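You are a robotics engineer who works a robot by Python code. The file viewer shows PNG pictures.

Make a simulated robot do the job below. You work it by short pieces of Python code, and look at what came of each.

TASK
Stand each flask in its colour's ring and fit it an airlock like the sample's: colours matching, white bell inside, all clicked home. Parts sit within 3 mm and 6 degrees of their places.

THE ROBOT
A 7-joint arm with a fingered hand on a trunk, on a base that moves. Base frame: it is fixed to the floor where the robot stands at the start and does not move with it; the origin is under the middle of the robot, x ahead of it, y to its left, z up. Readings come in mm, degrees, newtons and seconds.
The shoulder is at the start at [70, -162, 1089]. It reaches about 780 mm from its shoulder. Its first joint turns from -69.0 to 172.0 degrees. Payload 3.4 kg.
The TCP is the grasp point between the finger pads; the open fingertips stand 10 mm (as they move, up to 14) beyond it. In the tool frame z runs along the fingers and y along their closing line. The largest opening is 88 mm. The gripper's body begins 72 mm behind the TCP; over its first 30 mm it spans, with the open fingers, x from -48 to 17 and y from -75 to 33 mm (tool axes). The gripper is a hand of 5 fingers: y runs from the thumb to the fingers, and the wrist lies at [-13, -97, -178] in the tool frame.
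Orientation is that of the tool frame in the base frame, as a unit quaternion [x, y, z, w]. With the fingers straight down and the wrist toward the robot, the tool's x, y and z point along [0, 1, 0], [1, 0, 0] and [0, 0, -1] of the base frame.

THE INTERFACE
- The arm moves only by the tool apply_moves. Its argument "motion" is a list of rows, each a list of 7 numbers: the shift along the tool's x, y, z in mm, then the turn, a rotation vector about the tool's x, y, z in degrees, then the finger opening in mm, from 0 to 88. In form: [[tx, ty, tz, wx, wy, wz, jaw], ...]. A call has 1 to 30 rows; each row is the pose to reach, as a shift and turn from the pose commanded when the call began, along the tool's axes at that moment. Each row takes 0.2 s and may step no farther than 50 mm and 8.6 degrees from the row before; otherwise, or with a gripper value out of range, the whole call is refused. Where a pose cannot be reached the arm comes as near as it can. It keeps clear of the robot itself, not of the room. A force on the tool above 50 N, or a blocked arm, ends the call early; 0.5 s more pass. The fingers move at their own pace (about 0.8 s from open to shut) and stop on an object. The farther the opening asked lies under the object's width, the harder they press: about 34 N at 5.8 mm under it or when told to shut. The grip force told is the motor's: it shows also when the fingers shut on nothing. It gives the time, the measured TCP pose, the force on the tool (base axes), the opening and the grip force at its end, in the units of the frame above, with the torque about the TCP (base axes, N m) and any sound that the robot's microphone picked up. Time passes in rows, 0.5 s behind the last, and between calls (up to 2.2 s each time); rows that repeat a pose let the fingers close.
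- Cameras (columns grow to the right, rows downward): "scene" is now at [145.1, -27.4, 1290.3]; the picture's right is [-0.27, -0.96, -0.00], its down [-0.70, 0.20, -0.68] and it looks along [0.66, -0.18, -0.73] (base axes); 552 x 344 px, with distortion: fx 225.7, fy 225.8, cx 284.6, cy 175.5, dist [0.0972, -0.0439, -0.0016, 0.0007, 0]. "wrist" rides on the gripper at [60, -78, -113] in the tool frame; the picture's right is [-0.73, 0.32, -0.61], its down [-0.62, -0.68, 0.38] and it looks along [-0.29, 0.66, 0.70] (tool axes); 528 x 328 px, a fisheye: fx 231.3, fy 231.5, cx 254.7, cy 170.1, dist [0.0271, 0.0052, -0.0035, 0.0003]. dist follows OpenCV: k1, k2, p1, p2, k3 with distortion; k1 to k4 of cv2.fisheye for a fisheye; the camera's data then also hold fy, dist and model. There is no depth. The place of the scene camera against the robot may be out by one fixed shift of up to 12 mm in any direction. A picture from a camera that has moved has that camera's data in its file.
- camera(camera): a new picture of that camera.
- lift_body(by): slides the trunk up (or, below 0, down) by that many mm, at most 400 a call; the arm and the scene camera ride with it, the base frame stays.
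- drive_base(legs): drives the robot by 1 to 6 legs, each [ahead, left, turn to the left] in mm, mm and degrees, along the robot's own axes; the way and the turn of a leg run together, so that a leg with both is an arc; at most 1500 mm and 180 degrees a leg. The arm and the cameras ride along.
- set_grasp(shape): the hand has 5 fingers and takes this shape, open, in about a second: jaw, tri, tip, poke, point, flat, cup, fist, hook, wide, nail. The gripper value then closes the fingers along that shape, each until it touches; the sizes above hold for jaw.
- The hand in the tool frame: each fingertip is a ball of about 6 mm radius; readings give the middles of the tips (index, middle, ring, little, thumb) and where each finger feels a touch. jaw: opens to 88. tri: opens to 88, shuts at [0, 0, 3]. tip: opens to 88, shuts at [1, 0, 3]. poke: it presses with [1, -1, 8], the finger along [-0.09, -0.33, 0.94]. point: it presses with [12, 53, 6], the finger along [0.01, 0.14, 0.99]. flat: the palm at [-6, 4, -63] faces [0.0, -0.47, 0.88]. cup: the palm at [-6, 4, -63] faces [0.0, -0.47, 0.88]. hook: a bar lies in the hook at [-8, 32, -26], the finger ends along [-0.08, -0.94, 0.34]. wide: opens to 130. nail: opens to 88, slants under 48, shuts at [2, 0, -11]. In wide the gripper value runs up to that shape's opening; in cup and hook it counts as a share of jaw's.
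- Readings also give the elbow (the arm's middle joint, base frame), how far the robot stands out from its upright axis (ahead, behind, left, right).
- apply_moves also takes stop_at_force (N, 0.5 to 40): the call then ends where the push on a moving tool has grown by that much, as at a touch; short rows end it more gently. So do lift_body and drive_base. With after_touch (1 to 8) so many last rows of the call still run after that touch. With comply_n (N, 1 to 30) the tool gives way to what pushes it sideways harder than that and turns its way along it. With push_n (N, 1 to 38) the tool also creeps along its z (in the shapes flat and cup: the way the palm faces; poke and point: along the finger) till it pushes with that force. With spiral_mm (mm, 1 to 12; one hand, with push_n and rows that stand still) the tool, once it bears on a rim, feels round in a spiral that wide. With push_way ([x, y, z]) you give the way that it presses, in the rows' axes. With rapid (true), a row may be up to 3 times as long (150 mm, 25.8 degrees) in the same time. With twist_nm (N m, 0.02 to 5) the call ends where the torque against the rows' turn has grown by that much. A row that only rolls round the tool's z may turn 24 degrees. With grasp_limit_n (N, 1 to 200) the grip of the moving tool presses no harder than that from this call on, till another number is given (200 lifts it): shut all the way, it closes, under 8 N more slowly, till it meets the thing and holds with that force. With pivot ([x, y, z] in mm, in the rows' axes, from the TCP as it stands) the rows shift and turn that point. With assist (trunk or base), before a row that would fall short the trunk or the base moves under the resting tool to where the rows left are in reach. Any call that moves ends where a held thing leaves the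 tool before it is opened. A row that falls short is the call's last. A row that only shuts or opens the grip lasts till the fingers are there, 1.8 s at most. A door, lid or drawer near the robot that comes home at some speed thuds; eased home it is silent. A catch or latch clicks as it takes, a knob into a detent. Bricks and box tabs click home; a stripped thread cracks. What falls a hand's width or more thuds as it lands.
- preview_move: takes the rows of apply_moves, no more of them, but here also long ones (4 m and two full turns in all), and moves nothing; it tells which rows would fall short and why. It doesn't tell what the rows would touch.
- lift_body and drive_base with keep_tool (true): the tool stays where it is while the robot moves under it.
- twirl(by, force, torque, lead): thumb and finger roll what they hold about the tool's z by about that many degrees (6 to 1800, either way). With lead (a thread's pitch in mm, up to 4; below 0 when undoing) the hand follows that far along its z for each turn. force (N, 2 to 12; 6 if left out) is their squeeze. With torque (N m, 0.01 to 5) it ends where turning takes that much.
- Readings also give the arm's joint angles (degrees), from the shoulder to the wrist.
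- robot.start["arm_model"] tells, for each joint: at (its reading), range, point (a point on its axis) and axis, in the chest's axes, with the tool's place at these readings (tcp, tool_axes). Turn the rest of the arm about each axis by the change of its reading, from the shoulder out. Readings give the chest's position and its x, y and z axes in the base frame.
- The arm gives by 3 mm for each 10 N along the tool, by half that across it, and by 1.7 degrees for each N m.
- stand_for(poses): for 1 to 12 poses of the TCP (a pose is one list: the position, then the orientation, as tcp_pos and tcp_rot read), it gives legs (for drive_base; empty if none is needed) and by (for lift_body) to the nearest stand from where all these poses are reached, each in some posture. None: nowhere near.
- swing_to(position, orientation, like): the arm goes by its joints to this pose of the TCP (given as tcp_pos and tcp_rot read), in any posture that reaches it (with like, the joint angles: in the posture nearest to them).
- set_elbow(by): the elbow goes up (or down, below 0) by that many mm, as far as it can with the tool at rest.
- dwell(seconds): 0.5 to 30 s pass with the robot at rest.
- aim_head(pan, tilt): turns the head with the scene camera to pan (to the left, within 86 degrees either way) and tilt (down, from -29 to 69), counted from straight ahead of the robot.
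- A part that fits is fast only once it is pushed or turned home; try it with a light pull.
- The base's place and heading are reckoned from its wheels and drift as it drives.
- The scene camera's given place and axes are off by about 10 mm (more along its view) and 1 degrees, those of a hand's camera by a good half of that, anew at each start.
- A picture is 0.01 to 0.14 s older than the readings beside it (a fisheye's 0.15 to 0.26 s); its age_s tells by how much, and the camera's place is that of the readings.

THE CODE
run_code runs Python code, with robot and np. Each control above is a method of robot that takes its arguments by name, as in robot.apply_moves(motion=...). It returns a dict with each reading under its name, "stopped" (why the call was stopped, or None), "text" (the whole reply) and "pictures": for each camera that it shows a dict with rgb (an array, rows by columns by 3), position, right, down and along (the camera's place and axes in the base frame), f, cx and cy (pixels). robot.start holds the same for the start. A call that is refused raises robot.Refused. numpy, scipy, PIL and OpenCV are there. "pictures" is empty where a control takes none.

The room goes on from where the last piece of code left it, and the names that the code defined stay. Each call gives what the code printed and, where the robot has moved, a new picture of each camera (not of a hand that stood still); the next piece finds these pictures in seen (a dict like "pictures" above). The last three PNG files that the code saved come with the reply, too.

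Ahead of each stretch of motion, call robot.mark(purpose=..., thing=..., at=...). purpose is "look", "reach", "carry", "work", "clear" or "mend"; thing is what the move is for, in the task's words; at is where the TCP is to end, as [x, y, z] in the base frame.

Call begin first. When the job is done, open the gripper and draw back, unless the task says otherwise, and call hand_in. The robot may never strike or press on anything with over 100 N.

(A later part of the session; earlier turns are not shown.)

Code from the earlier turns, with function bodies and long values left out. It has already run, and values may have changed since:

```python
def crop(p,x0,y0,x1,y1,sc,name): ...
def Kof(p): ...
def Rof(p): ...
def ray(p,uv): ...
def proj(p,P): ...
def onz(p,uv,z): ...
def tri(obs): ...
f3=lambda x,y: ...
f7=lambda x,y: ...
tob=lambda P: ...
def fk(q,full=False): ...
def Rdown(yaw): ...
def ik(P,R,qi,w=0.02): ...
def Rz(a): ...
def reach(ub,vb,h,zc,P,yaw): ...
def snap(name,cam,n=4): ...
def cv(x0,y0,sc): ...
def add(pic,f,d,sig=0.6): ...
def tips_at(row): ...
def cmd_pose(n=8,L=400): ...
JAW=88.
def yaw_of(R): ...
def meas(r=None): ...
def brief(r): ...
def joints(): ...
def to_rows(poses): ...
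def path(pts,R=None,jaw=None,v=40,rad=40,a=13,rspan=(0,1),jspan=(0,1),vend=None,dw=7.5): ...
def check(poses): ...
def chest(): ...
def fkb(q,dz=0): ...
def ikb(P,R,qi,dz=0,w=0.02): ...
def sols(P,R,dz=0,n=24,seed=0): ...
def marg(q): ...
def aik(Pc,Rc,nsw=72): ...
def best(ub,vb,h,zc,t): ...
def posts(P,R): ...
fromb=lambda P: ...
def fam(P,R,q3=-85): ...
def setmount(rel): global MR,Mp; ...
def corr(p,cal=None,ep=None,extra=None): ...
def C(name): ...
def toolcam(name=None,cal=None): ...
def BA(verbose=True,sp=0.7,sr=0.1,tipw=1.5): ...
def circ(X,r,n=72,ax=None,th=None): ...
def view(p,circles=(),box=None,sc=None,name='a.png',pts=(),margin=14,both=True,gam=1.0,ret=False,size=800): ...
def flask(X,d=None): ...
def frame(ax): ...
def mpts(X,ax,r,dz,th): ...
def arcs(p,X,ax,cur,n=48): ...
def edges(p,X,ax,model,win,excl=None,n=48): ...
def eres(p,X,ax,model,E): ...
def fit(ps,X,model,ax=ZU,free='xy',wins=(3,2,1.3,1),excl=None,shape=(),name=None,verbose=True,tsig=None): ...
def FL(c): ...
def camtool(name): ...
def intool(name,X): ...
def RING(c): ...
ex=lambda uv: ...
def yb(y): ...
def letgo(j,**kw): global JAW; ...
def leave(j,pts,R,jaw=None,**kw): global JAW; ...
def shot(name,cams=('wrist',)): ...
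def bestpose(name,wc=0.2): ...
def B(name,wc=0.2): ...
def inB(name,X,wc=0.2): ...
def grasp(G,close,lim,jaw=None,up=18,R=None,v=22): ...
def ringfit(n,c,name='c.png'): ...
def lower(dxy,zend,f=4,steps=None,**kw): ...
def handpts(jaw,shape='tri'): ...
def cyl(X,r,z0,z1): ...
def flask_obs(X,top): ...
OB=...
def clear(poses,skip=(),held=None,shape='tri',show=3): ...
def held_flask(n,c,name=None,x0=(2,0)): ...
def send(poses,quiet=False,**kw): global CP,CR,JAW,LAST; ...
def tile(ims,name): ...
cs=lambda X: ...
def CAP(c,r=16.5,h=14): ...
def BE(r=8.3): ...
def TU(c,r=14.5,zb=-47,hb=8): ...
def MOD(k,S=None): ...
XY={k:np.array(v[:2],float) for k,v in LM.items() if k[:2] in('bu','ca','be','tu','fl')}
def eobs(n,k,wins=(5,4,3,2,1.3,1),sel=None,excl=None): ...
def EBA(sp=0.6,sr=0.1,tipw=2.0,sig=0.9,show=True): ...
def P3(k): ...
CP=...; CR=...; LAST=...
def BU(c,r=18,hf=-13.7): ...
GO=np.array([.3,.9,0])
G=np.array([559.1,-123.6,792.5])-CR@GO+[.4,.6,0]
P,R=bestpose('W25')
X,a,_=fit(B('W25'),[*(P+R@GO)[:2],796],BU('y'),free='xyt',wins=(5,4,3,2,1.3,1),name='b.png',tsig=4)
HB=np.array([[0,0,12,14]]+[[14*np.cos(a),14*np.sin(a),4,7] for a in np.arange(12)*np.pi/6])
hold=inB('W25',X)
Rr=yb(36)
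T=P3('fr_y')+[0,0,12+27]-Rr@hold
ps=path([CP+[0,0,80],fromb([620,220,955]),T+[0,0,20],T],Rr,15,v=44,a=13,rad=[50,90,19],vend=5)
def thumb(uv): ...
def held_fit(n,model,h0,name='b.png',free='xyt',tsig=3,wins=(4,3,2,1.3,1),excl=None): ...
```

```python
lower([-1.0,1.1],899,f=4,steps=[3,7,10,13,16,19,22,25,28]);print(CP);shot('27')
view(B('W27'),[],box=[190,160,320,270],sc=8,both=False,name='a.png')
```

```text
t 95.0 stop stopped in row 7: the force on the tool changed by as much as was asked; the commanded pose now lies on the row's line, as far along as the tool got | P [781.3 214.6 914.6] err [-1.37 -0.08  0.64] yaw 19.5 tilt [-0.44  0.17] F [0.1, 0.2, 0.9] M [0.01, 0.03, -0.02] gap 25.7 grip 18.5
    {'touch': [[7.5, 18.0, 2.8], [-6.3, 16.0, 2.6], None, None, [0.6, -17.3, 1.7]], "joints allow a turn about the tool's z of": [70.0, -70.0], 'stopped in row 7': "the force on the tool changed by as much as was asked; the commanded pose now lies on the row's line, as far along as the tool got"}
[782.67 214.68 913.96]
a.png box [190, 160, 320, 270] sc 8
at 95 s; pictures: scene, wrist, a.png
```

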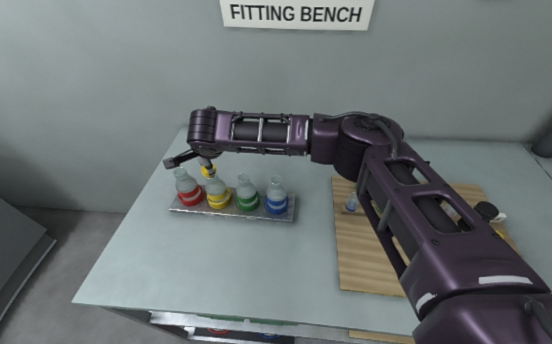

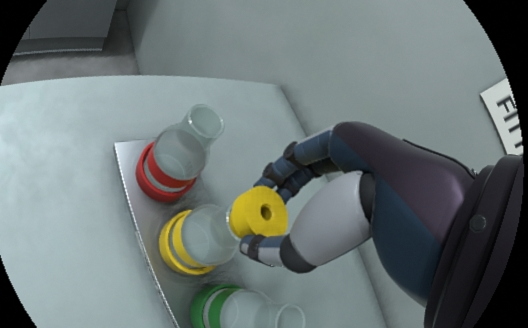

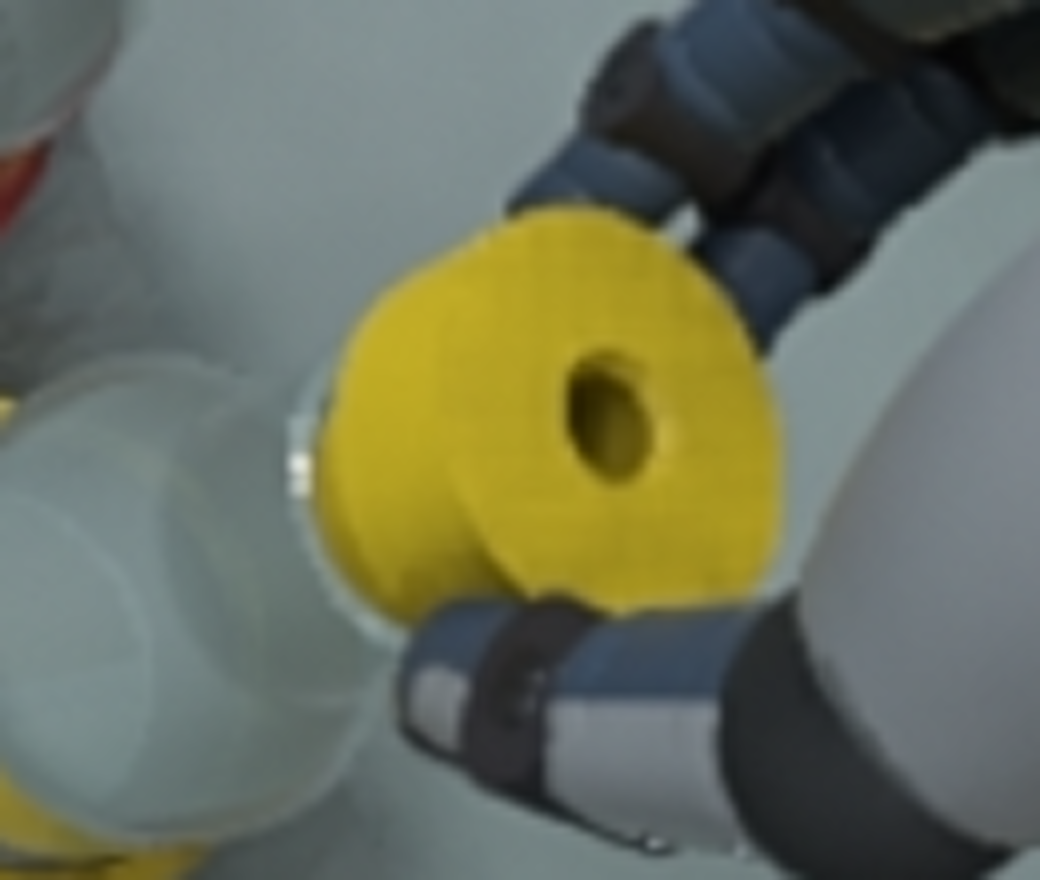

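```python
Xh,ah=held_fit('W27',BU('y'),hold)
for fr in['xy','xyz','xyt']:
    Xt,at,_=fit(B('W27'),P3('fr_y'),MOD('fr_y')[1],free=fr,name='c.png',excl=lambda uv:uv[0]>236 or (uv[0]>229 and uv[1]<226))
print('pose',bestpose('W27')[0],'cmd',CP,'tip',Xh-ah*27,'target',Xt)
for n in['W26','W27']: Xt,at,_=fit(B(n),P3('fr_r'),MOD('fr_r')[1],free='xyz')
Xt,at,_=fit([B(n) for n in['W13','W14','W17','W18','W26']],P3('fr_y'),MOD('fr_y')[1],free='xyz')
view(B('W27'),[circ(Xh-ah*27,13),circ(Xh-ah*14,18),circ([784.5,215.3,892.5],16)],box=[210,180,290,250],sc=10,name='a.png')
```

```text
fit [784.08 215.68 918.48] tilt [ 0.35 -0.8 ] n 39 med 0.15 sd [0.12 0.17 0.52 1.11] 
held in tool [ 0.16  2.44 -3.44] axis in tool [-0.62 -0.22]
fit [784.89 215.37 892.48] tilt  n 43 med 0.18 sd [0.1 0.2] 
fit [784.76 215.41 892.78] tilt  n 43 med 0.15 sd [0.29 0.21 0.6 ] 
fit [784.96 215.47 892.48] tilt [0.11 0.13] n 43 med 0.14 sd [0.13 0.29 0.15 0.33] 
pose [781.81 214.71 915.05] cmd [782.67 214.68 913.96] tip [783.92 216.06 891.48] target [784.96 215.47 892.48]
fit [809.59 296.22 892.67] tilt  n 78 med 0.16 sd [0.31 0.18 0.49] 
fit [811.34 295.33 892.39] tilt  n 79 med 0.17 sd [0.24 0.17 0.35] 
fit [783.83 214.4  894.14] tilt  n 308 med 0.43 sd [0.13 0.11 0.17] 
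a.png box [210, 180, 290, 250] sc 10
at 95 s; pictures: b.png, c.png, a.png
```

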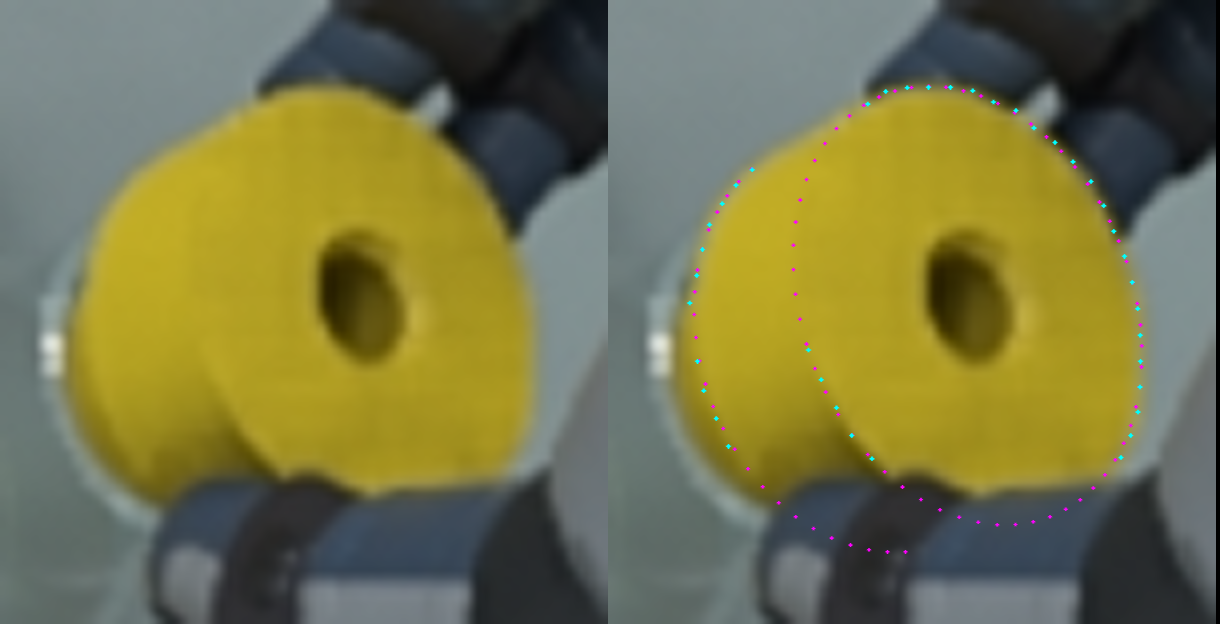

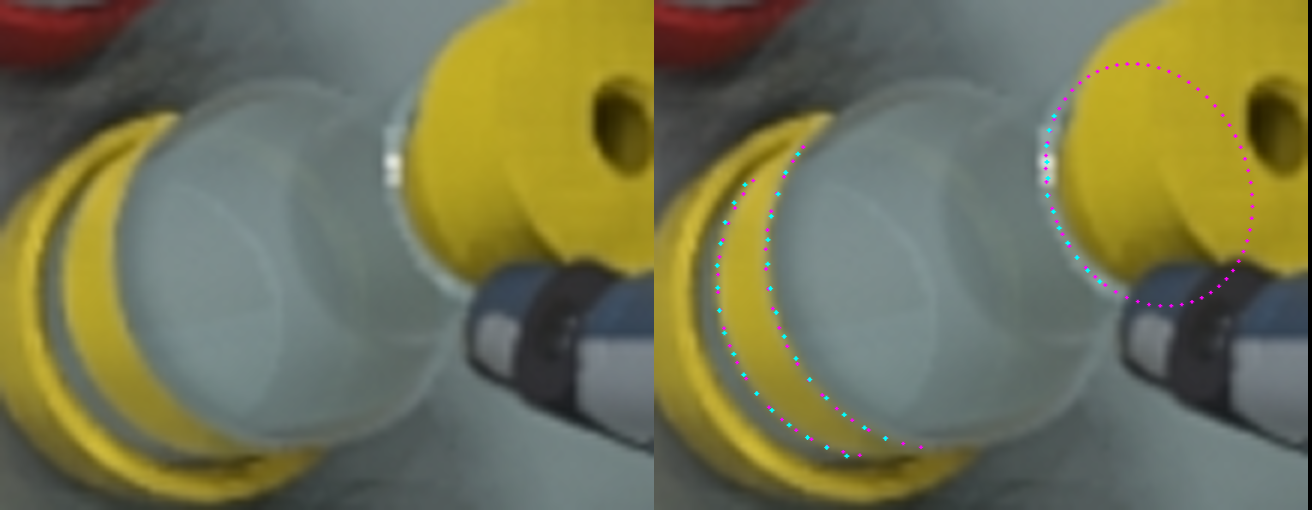

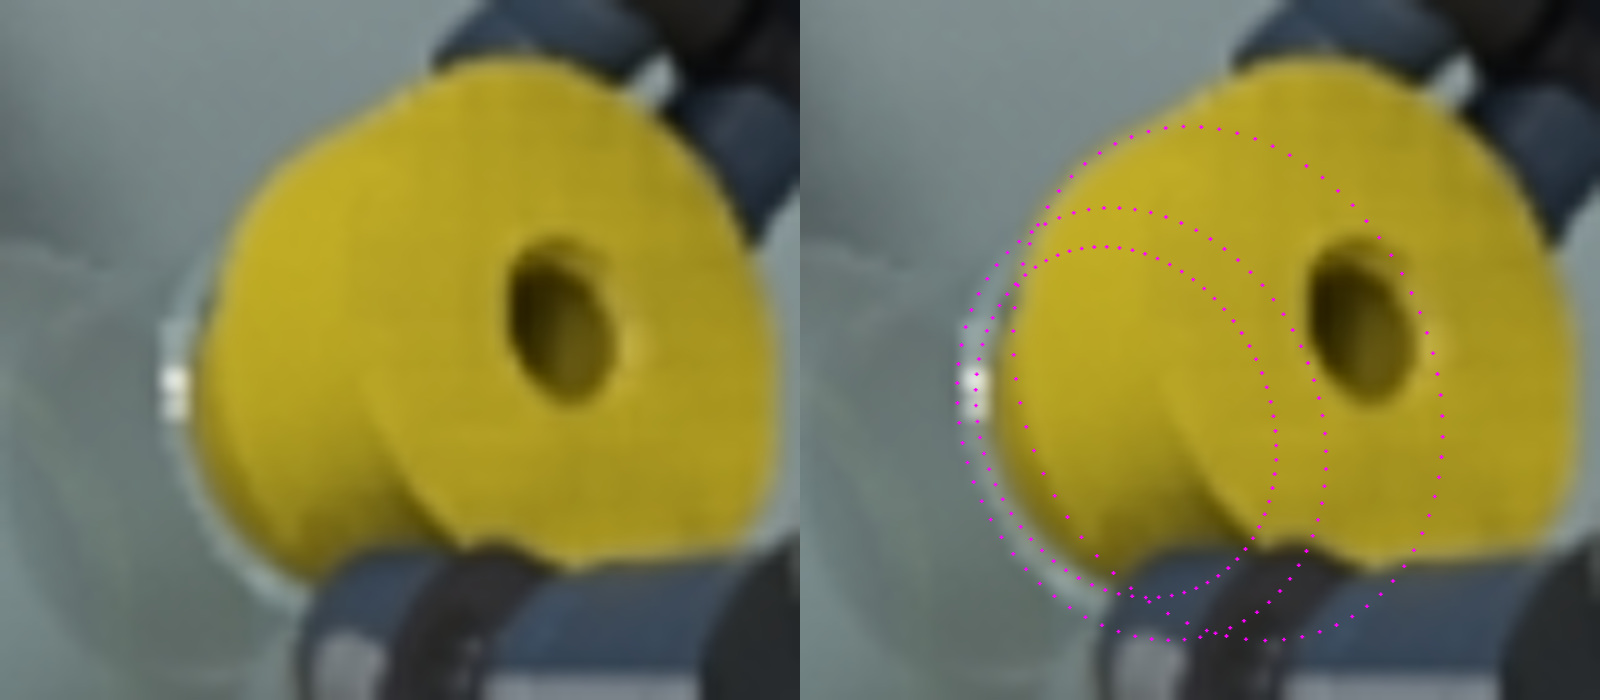

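```python
robot.mark(purpose='work',thing='yellow bung',at=[783.7,214,903])
T=CP+[1.0,-.6,0]
try:
    send([(T,CR,15)]*3,push_n=16,spiral_mm=3)
except robot.Refused as ex: print('refused',ex)
print(LAST['text'][-900:]);print(CP);shot('28')
view(B('W28'),[],box=[190,160,320,270],sc=8,both=False,name='a.png')
```

```text
t 104.0 stop stopped in row 3: it sank and bears again, or is held from two sides; the commanded pose is now the measured one | P [785.8 214.4 900.3] err [-1.99  0.79  3.48] yaw 19.8 tilt [-0.67  0.05] F [-1.9, -0.8, 5.8] M [0.01, 0.08, -0.01] gap 26.9 grip 17.9
    {'mean force': [-0.07, -0.68, 4.96], 'touch': [[7.1, 16.5, 3.3], [-6.7, 14.9, 2.2], None, None, [-0.4, -18.2, 3.0]], "joints allow a turn about the tool's z of": [70.0, -60.0], 'the tool went since the first touch': [4.4, 0.3, -14.0], 'heard': 'snap', 'stopped in row 3': 'it sank and bears again, or is held from two sides; the commanded pose is now the measured one'}
e: [-0.07, -0.68, 4.96]
moment: [0.01, 0.08, -0.01]
finger_gap: 26.9
gripper_force: 17.9
shape: tri
fingertips: [[6.9, 20.0, 3.2], [-8.6, 18.1, 2.1], [-22.3, -3.7, -55.3], [-30.9, -4.9, -59.6], [-0.2, -21.8, 3.1]]
touch: [[7.1, 16.5, 3.3], [-6.7, 14.9, 2.2], -, -, [-0.4, -18.2, 3.0]]
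joint angles: [81.0, 14.9, -88.2, 81.1, 49.8, -65.3, 58.0]
elbow: [549.0, -69.8, 1104.1]
joints allow a turn about the tool's z of: [70.0, -60.0]
the tool went since the first touch: [4.4, 0.3, -14.0]
trunk travel left (down, up): [-637.0, 303.0]
robot x, y, heading: [165.1, 117.5, 4.0]
stands out: [680.0, 260.0, 261.0, 275.0]
chest position: [203.1, 121.7, 1154.3]
chest axes: [[0.997, 0.0704, -0.0329], [-0.0704, 0.9975, -0.0001], [0.0329, 0.0024, 0.9995]]
head pan, tilt: [-15.7, 46.9]
heard: snap
stopped in row 3: it sank and bears again, or is held from two sides; the commanded pose is now the measured one
[787.79 213.61 896.82]
a.png box [190, 160, 320, 270] sc 8
at 104 s; pictures: scene, wrist, a.png
```

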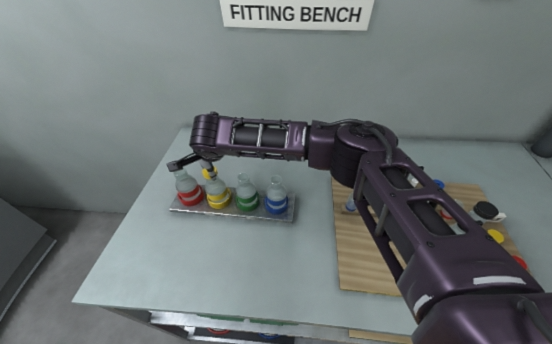

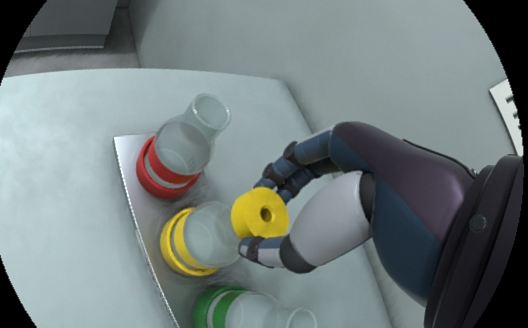

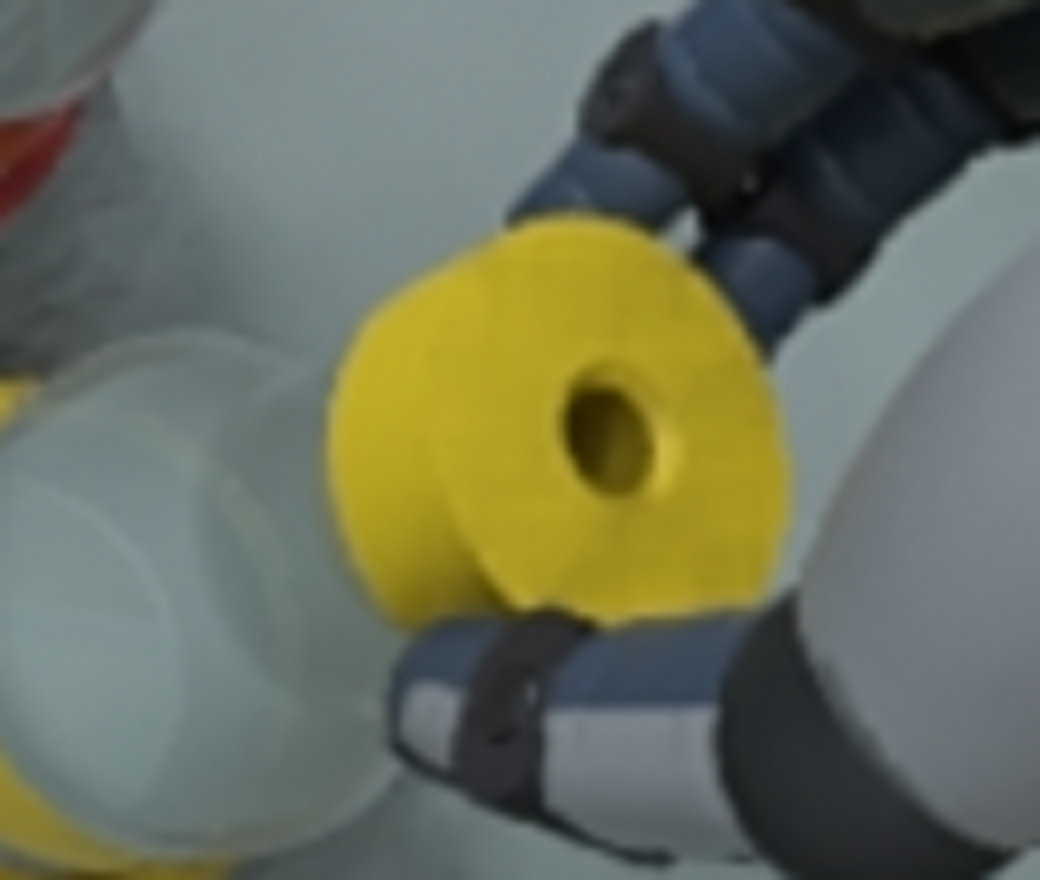

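```python
Xh,ah=held_fit('W28',BU('y'),hold,free='xyz')
Xt,at,_=fit(B('W28'),P3('fr_y'),MOD('fr_y')[1][1:],free='xy')
T=np.array([784.3,214.4,905.5])
send([(T-[0,0,4],CR,15),(T,CR,15),(T,CR,15)],stop_at_force=4);shot('29')
Xh,ah=held_fit('W29',BU('y'),inB('W28',Xh),free='xyz')
Xt,at,_=fit(B('W29'),[*Xh[:2],896],MOD('fr_y')[1][1:],free='z',name='c.png')
tile([view(B(n),[],box=[150,170,310,290],sc=5,both=False,ret=True) for n in['W28','W29']],'a.png')
```

```text
fit [785.87 215.47 905.86] tilt  n 37 med 0.14 sd [0.39 0.12 0.45] 
held in tool [ 1.17 -0.63 -6.24] axis in tool [-0. -0.]
fit [785.29 215.58 892.48] tilt  n 32 med 0.17 sd [0.12 0.22] 
t 105.0 stop None | P [782.9 214.3 905.2] err [-1.4 -0.1 -0.3] yaw 19.6 tilt [-1.15 -0.03] F [-0.2, 0.3, -0.4] M [0.01, 0.0, -0.04] gap 26.3 grip 18.1
    {'touch': [[7.5, 16.2, 3.4], [-6.8, 14.5, 3.3], None, None, [-0.4, -17.3, 3.5]], "joints allow a turn about the tool's z of": [70.0, -60.0]}
fit [782.8  215.63 910.65] tilt  n 39 med 0.18 sd [0.42 0.13 0.48] 
held in tool [ 1.39 -0.53 -5.47] axis in tool [-0.  0.]
fit [782.8  215.63 895.84] tilt  n 32 med 0.24 sd [0.44]
at 105 s; pictures: scene, wrist, b.png, c.png, a.png
```

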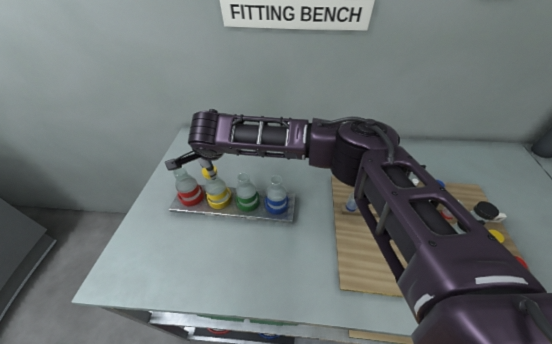

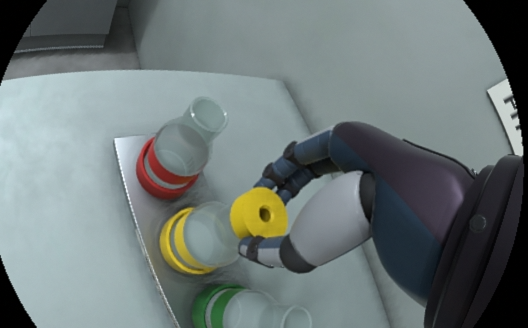

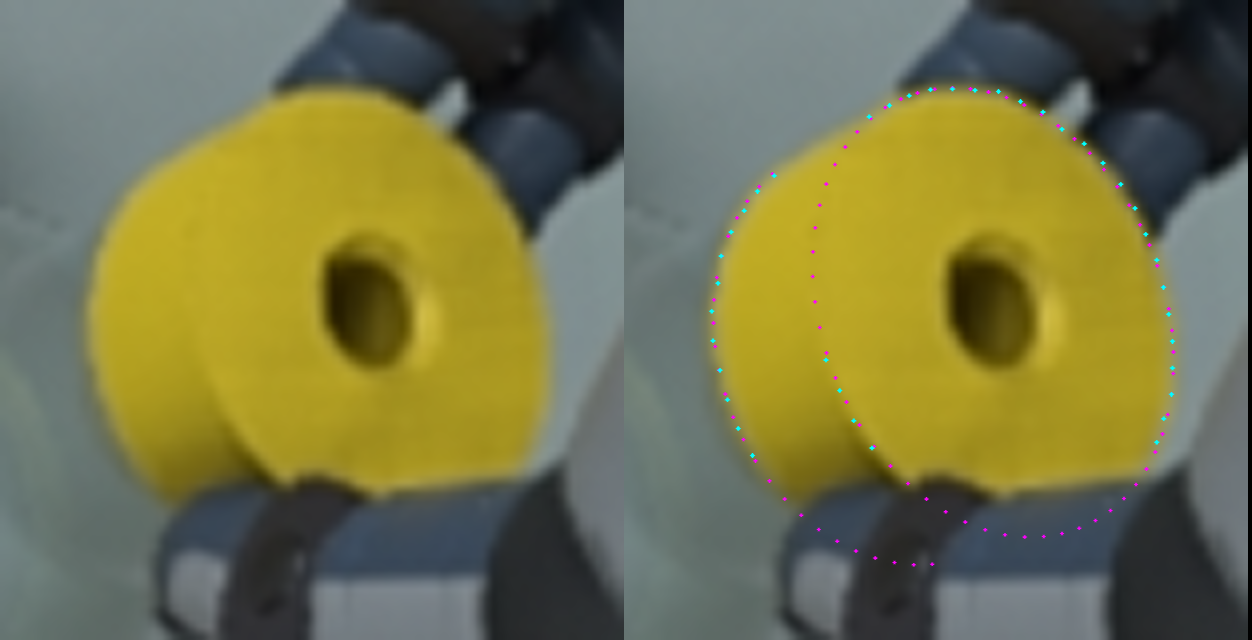

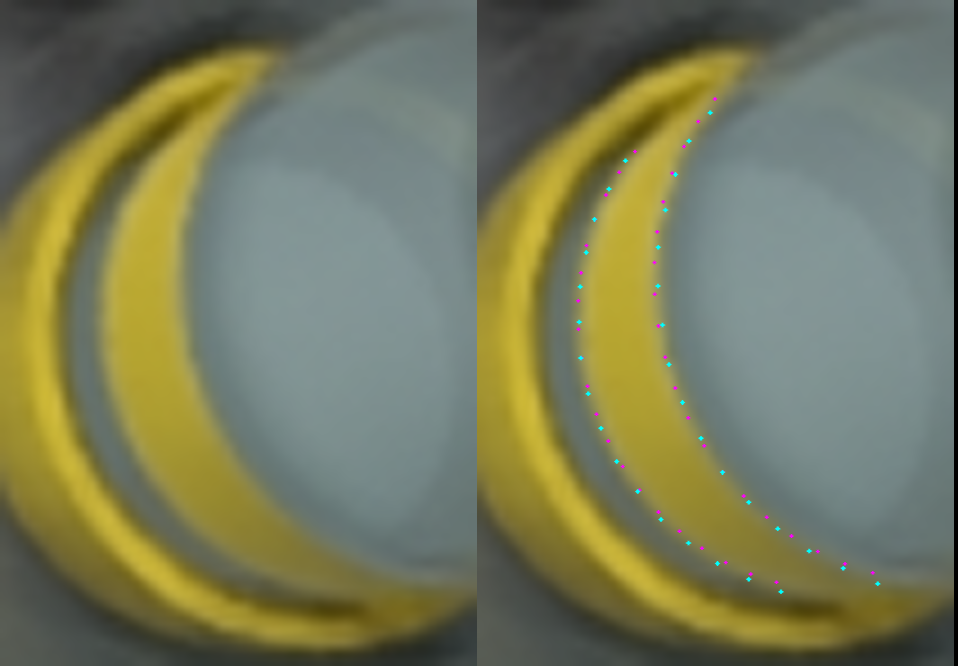

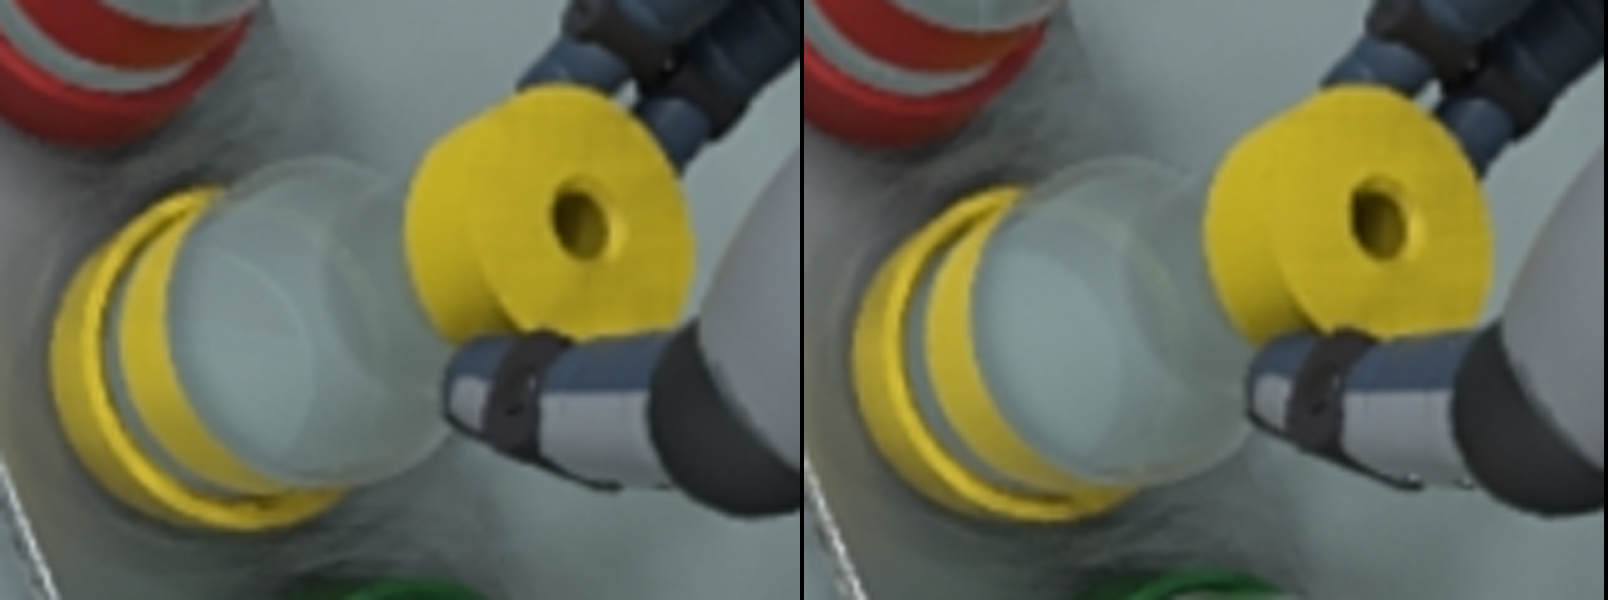

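```python
def reach(k,yaw,via,jaw,h=36,op=52,pre=(),skip=(),minc=8,shape='tri',rad=None,go=True,rspan=(.1,.92),up=45,v=46,hoff=(0,0,0),R=None):
    global CP
    Rg=yb(yaw) if R is None else R;H=P3(k)-Rg@GO+[0,0,h]+hoff;cp0=CP
    if len(pre): CP=np.array(pre[-1])
    ps=[(np.array(p),CR,JAW) for p in pre]+leave(op,[CP+[0,0,up]]+[fromb(x) for x in via]+[H],Rg,jaw,v=v,a=15,rad=rad or [30]+[70]*len(via),rspan=rspan,vend=7,jspan=(.3,.8))
    CP=cp0
    ok=check(ps);c=clear(ps,skip=skip,shape=shape)
    if not go: return ps
    if ok and c>minc:
        send(ps);joints();return True
    return False
OB['fl_y']=flask_obs(XY['rg_y'],893)+[cyl(XY['rg_y'],18.2,893,907)];OB.pop('bu_y')
robot.mark(purpose='reach',thing='green bung',at=[743,-216,792])
if reach('bu_g',-5,[[770,150,935],[775,0,880]],52,pre=[[784.8,214.4,901.5]],skip=('fl_y',)):
    shot('30',('wrist','scene'))
    X,_,_=fit(B('W30'),P3('bu_g'),BU('g'),free='xy',wins=(5,4,3,2,1.3,1),name='b.png');print(bestpose('W30')[0],CP)
    clear([(X-CR@GO+[0,0,-3.5],CR,50)],skip=('bu_g',))
```

```text
18 rows: every row is in reach
clearance [('bu_g', 28.7, 17, [7.0, 32.0, 3.0]), ('tu_b', 31.5, 17, [1.0, -35.0, -14.0]), ('fl_b', 38.0, 7, [0.0, -32.0, 2.0])]
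t 109.9 stop None | P [ 740.1 -215.5  832.8] err [-1.51  0.17  0.67] yaw -21.0 tilt [-0.19  0.28] F [0.6, 0.6, -0.4] M [-0.01, 0.0, 0.05] gap 51.3 grip 0.1
    {"joints allow a turn about the tool's z of": [90.0, -30.0]}
   q [68.2, 69.8, -87.8, 97.9, 41.9, -54.2, 72.4] elbow [390.9, -310.8, 1101.0] chest [203.6, 120.1, 1155.2] base [165.1, 117.5, 4.0] tips [[6.4, 31.1, 3.4], [-8.0, 31.8, 3.8], [-20.7, -6.6, -46.1], [-30.1, -5.6, -51.3], [-0.3, -33.6, 1.8]]
fit [ 742.67 -216.28  796.13] tilt  n 61 med 0.07 sd [0.07 0.08] 
[ 740.4  -215.7   832.54] [ 741.61 -215.67  832.13]
clearance [('tu_b', 25.0, 0, [1.0, -39.0, -58.0]), ('tu_g', 36.7, 0, [1.0, -39.0, -58.0]), ('cap_g', 64.5, 0, [-37.0, 12.0, -32.0])]
at 110 s; pictures: scene, wrist, b.png
```

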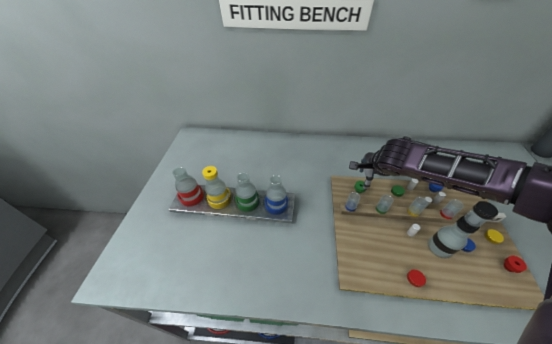

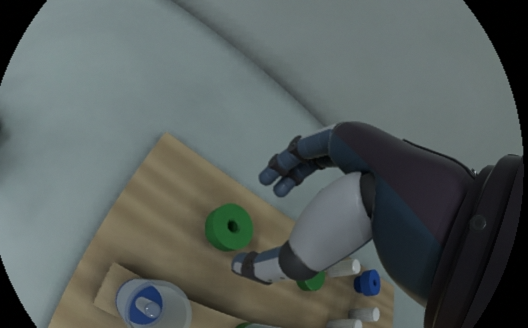

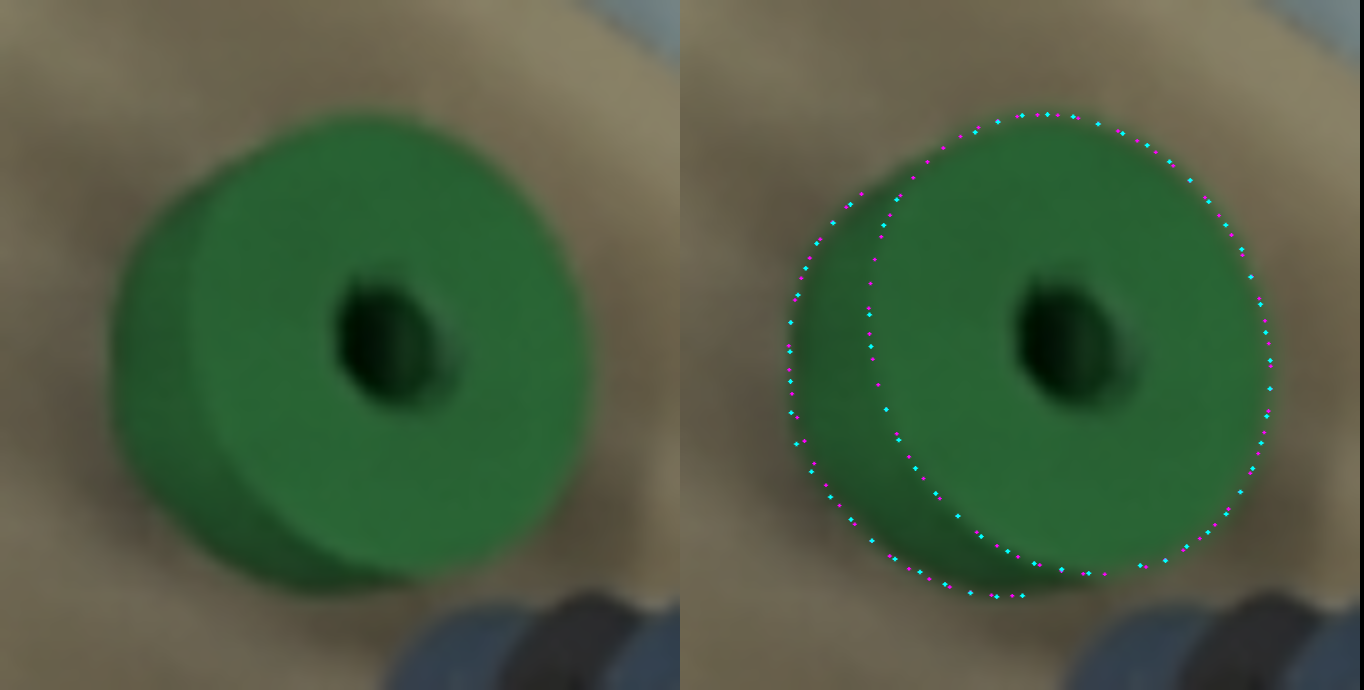

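```python
def ntouch(): return sum(t is not None for t in LAST.get('touch',[]))
def pick(X,dz,lim,jaw,n,close=10,up=16,k=.6):
    err=bestpose(n,0)[0]-CP;G=np.array(X)-CR@GO+[0,0,dz];G[:2]-=k*err[:2]
    grasp(G,close,lim,jaw=jaw,up=up,v=18)
pick(X,-3.6,18,50,'W30');shot('31')
P,R=bestpose('W31');Xh,ah=held_fit('W31',BU('g'),R.T@([*(P+R@[.3,1.5,0])[:2],796.1]-P));hold=inB('W31',Xh)
Rr=yb(32);T=P3('fr_g')+[-.5,.3,7+26]-Rr@hold;print(T)
ps=path([CP+[0,0,95],fromb([765,200,950]),T+[0,0,24],T],Rr,v=44,a=13,rad=[45,80,22],vend=5,rspan=(.15,.9))
robot.mark(purpose='carry',thing='green bung',at=[float(T[0]),float(T[1]),902])
def align_bung(n,c,hold):
    Xh,ah=held_fit(n,BU(c),hold,free='xyt');X2,_=held_fit(n,BU(c),hold,free='xyz',name=None)
    ex=lambda uv:uv[0]>236 or (uv[0]>229 and uv[1]<226)
    Xt,_,_=fit(B(n),P3('fr_'+c),MOD('fr_'+c)[1],free='xy',name='c.png',excl=ex);fit(B(n),Xt,MOD('fr_'+c)[1],free='xyz',excl=ex)
    tip=Xh-ah*26;print('pose',bestpose(n,0)[0],'cmd',CP,'tip',tip,'target',Xt,'shift',(Xt-tip)[:2]);return (Xt-tip)
if ntouch()==3 and check(ps) and clear(ps[:-2],skip=('bu_g',),held=HB)>8:
    send(ps);shot('32');d=align_bung('W32','g',hold)
```

```text
6 rows: every row is in reach
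t 113.4 stop None | P [ 742.3 -214.8  793. ] err [-0.33  1.41  0.47] yaw -21.0 tilt [-0.22  0.12] F [-0.4, 0.3, 1.4] M [0.02, 0.0, -0.02] gap 26.8 grip 17.5
    {'touch': [[7.4, 16.3, 2.9], [-6.2, 16.3, 3.2], None, None, [0.7, -17.9, 1.4]], "joints allow a turn about the tool's z of": [90.0, -20.0]}
fit [ 743.32 -215.48  796.1 ] tilt [0.25 3.06] n 36 med 0.14 sd [0.16 0.18 0.95 0.86] 
held in tool [ 0.27  1.29 -3.23] axis in tool [ 3.09 -1.11]
[757.61 132.12 922.25]
17 rows: every row is in reach
clearance [('fl_g', 12.7, 14, [0.0, 0.0, 12.0]), ('tu_b', 29.1, 0, [1.0, -35.0, -58.0]), ('fl_b', 35.2, 10, [0.0, 0.0, 12.0])]
t 117.4 stop None | P [757.1 133.4 922.1] err [-0.51  1.28 -0.15] yaw 15.5 tilt [ 0.02 -0.16] F [0.2, 0.3, 1.0] M [-0.03, -0.03, 0.0] gap 25.8 grip 18.2
    {'touch': [[7.1, 16.7, 2.9], [-7.1, 15.4, 2.9], None, None, [-0.5, -17.7, 1.8]], "joints allow a turn about the tool's z of": [80.0, -90.0]}
fit [759.17 132.77 925.49] tilt [-0.67  2.19] n 34 med 0.11 sd [0.14 0.21 0.63 1.22] 
held in tool [-0.2   1.27 -3.23] axis in tool [ 2.14 -0.15]
fit [757.92 132.81 926.98] tilt  n 32 med 0.13 sd [0.39 0.18 0.45] 
held in tool [ 0.17  0.07 -4.71] axis in tool [-0. -0.]
fit [758.02 133.58 892.48] tilt  n 51 med 0.14 sd [0.11 0.15] 
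fit [758.26 133.43 891.78] tilt  n 51 med 0.14 sd [0.28 0.18 0.71] 
pose [757.96 132.74 922.27] cmd [757.61 132.12 922.25] tip [759.48 131.78 899.51] target [758.02 133.58 892.48] shift [-1.46  1.8 ]
at 117 s; pictures: scene, wrist, b.png, c.png
```

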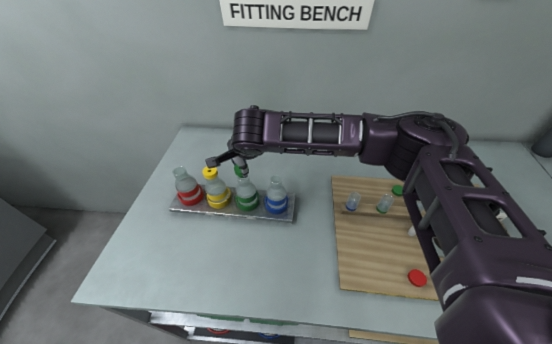

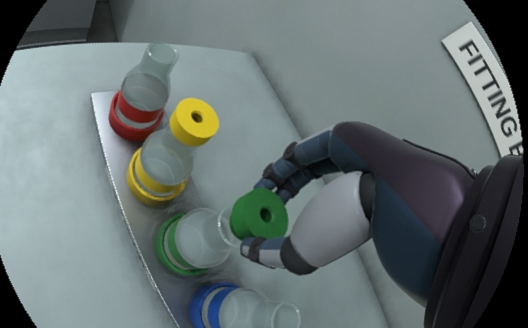

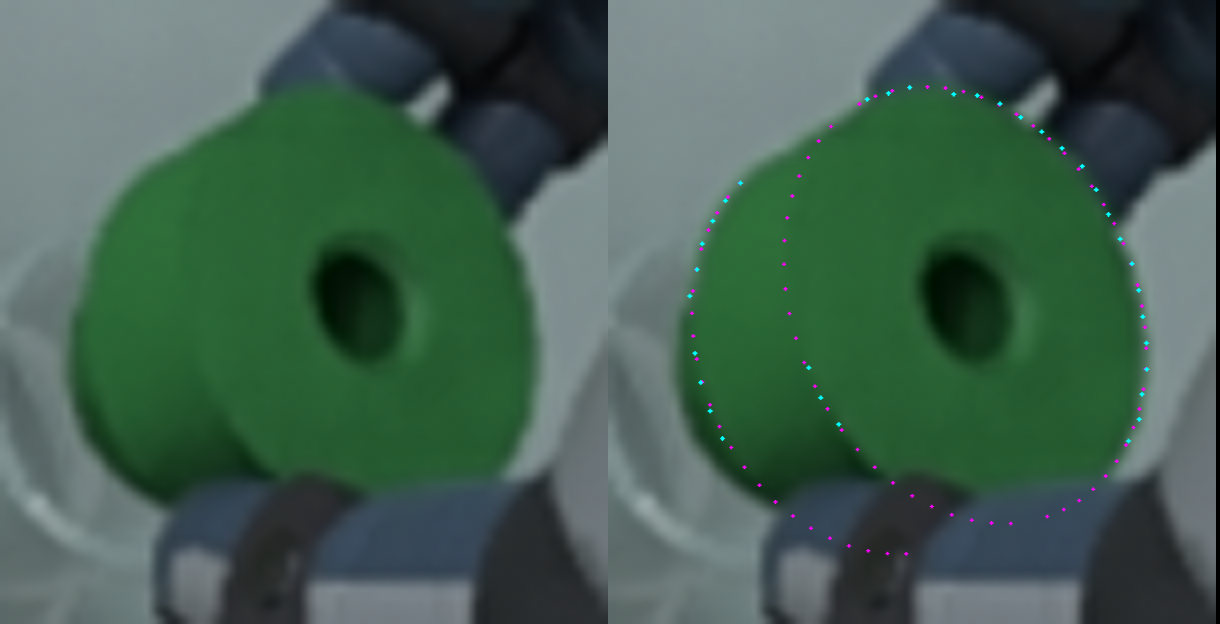

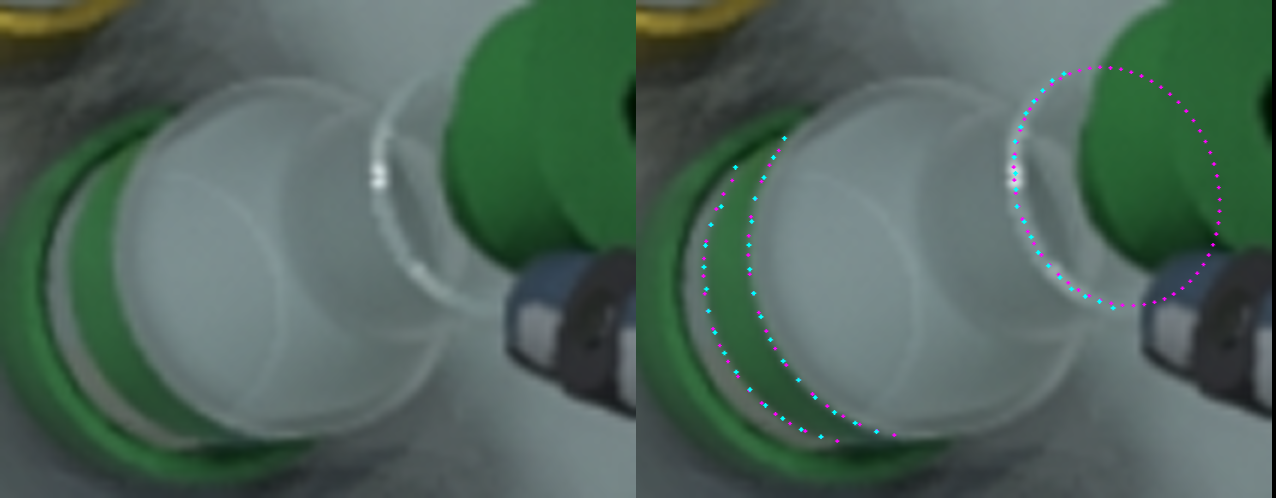

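```python
def press(d,f=16,sp=3,dz=3,n=2):
    T=CP+[d[0],d[1],-dz]
    t0=LAST['clock'];send([(T,CR,JAW)]*n,push_n=f,spiral_mm=sp);print('took',round(LAST['clock']-t0,1),'cmd',CP,'HEARD',LAST.get('heard'))
robot.mark(purpose='work',thing='green bung',at=[757.5,133.4,901])
press([-.2,1.3]);shot('33')
Xh,ah=held_fit('W33',BU('g'),hold,free='xyz')
```

```text
t 123.8 stop stopped in row 2: it sank and bears again, or is held from two sides; the commanded pose is now the measured one | P [763.1 133.  901. ] err [1.96 1.37 3.72] yaw 15.7 tilt [-1.05  0.51] F [-0.6, -1.3, 4.4] M [0.02, 0.02, 0.0] gap 25.5 grip 17.5
    {'mean force': [-0.11, -0.47, 5.34], 'touch': [[5.7, 14.5, 2.8], [-6.4, 15.6, 2.6], None, None, [1.0, -19.2, 1.5]], "joints allow a turn about the tool's z of": [80.0, -90.0], 'the tool went since the first touch': [4.0, -1.6, -12.9], 'heard': 'snap', 'stopped in row 2': 'it sank and bears again, or is held from two sides; the commanded pose is now the measured one'}
took 6.4 cmd [761.14 131.63 897.28] HEARD snap
fit [762.04 132.75 905.43] tilt  n 33 med 0.12 sd [0.4  0.14 0.44] 
held in tool [ 0.69 -0.62 -5.33] axis in tool [ 0. -0.]
at 124 s; pictures: scene, wrist, b.png
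```

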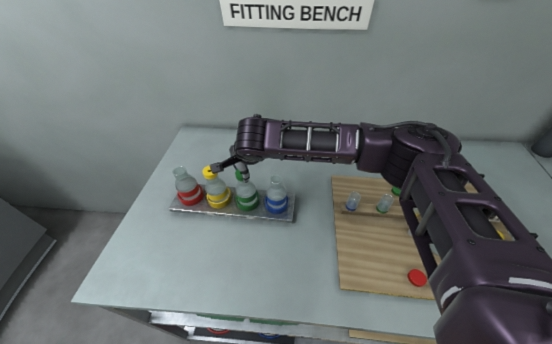

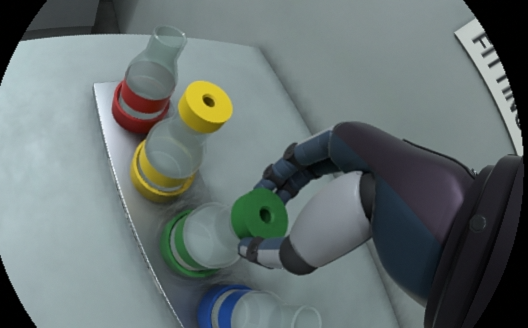

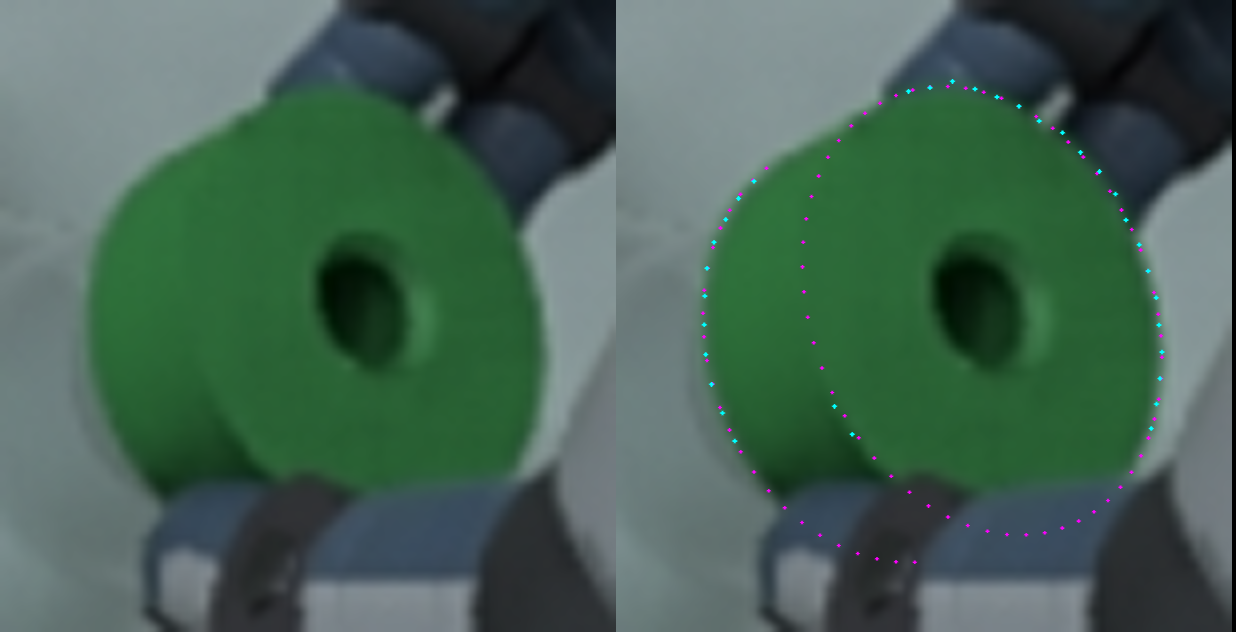

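```python
OB['fl_g']=flask_obs(XY['rg_g'],893)+[cyl(XY['rg_g'],18.2,893,907)];OB.pop('bu_g')
for y in[-65,-55,-45,-35,15]:
    ps=reach('bu_b',y,[[770,100,935],[797,-220,885]],50,pre=[[759.3,132.3,901.3]],skip=('fl_g',),go=False)
    G=P3('bu_b')+[0,0,-3.6];print(y,end=' ');check(ps[-1:]+[(G,yb(y),50)]);clear(ps[-1:]+[(G,yb(y),50)],skip=('bu_b','fl_g','fl_b','fl_y'))
```

```text
23 rows: every row is in reach
clearance [('bu_b', 28.4, 22, [7.0, 31.0, 3.0]), ('be4', 31.5, 22, [0.0, -31.0, 2.0]), ('be1', 33.1, 22, [0.0, -31.0, 2.0])]
-65 2 rows: every row is in reach
clearance [('be1', 19.7, 1, [2.0, -36.0, -22.0]), ('be4', 22.7, 1, [0.0, -31.0, 2.0]), ('be2', 38.6, 1, [2.0, -36.0, -22.0])]
21 rows: every row is in reach
clearance [('be4', 27.4, 20, [0.0, -31.0, 2.0]), ('bu_b', 28.4, 20, [7.0, 31.0, 3.0]), ('be1', 36.7, 20, [0.0, -31.0, 2.0])]
-55 2 rows: every row is in reach
clearance [('be4', 17.0, 1, [1.0, -34.0, -14.0]), ('be1', 24.5, 1, [2.0, -36.0, -22.0]), ('be2', 34.5, 1, [2.0, -36.0, -22.0])]
21 rows: every row is in reach
clearance [('be4', 23.8, 20, [0.0, -31.0, 2.0]), ('bu_b', 28.4, 20, [7.0, 31.0, 3.0]), ('fl_y', 37.4, 1, [9.0, 41.0, -14.0])]
-45 2 rows: every row is in reach
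clearance [('be4', 11.0, 1, [1.0, -34.0, -14.0]), ('be1', 30.1, 1, [2.0, -36.0, -22.0]), ('be2', 31.7, 1, [2.0, -36.0, -22.0])]
21 rows: every row is in reach
clearance [('be4', 21.0, 20, [0.0, -31.0, 2.0]), ('bu_b', 28.4, 20, [7.0, 31.0, 3.0]), ('fl_y', 37.4, 1, [9.0, 41.0, -14.0])]
-35 2 rows: every row is in reach
clearance [('be4', 5.1, 1, [1.0, -34.0, -14.0]), ('be2', 30.7, 1, [2.0, -36.0, -22.0]), ('tu_g', 32.9, 0, [0.0, -31.0, 2.0])]
21 rows: every row is in reach
clearance [('be4', 20.5, 20, [0.0, -31.0, 2.0]), ('bu_b', 28.4, 20, [7.0, 31.0, 3.0]), ('fl_y', 37.4, 1, [9.0, 41.0, -14.0])]
15 2 rows: every row is in reach
clearance [('be4', 1.6, 1, [1.0, -34.0, -14.0]), ('tu_g', 19.2, 0, [0.0, -31.0, 2.0]), ('tu_r', 38.8, 1, [1.0, -39.0, -58.0])]
at 124 s; pictures: scene, wrist
```

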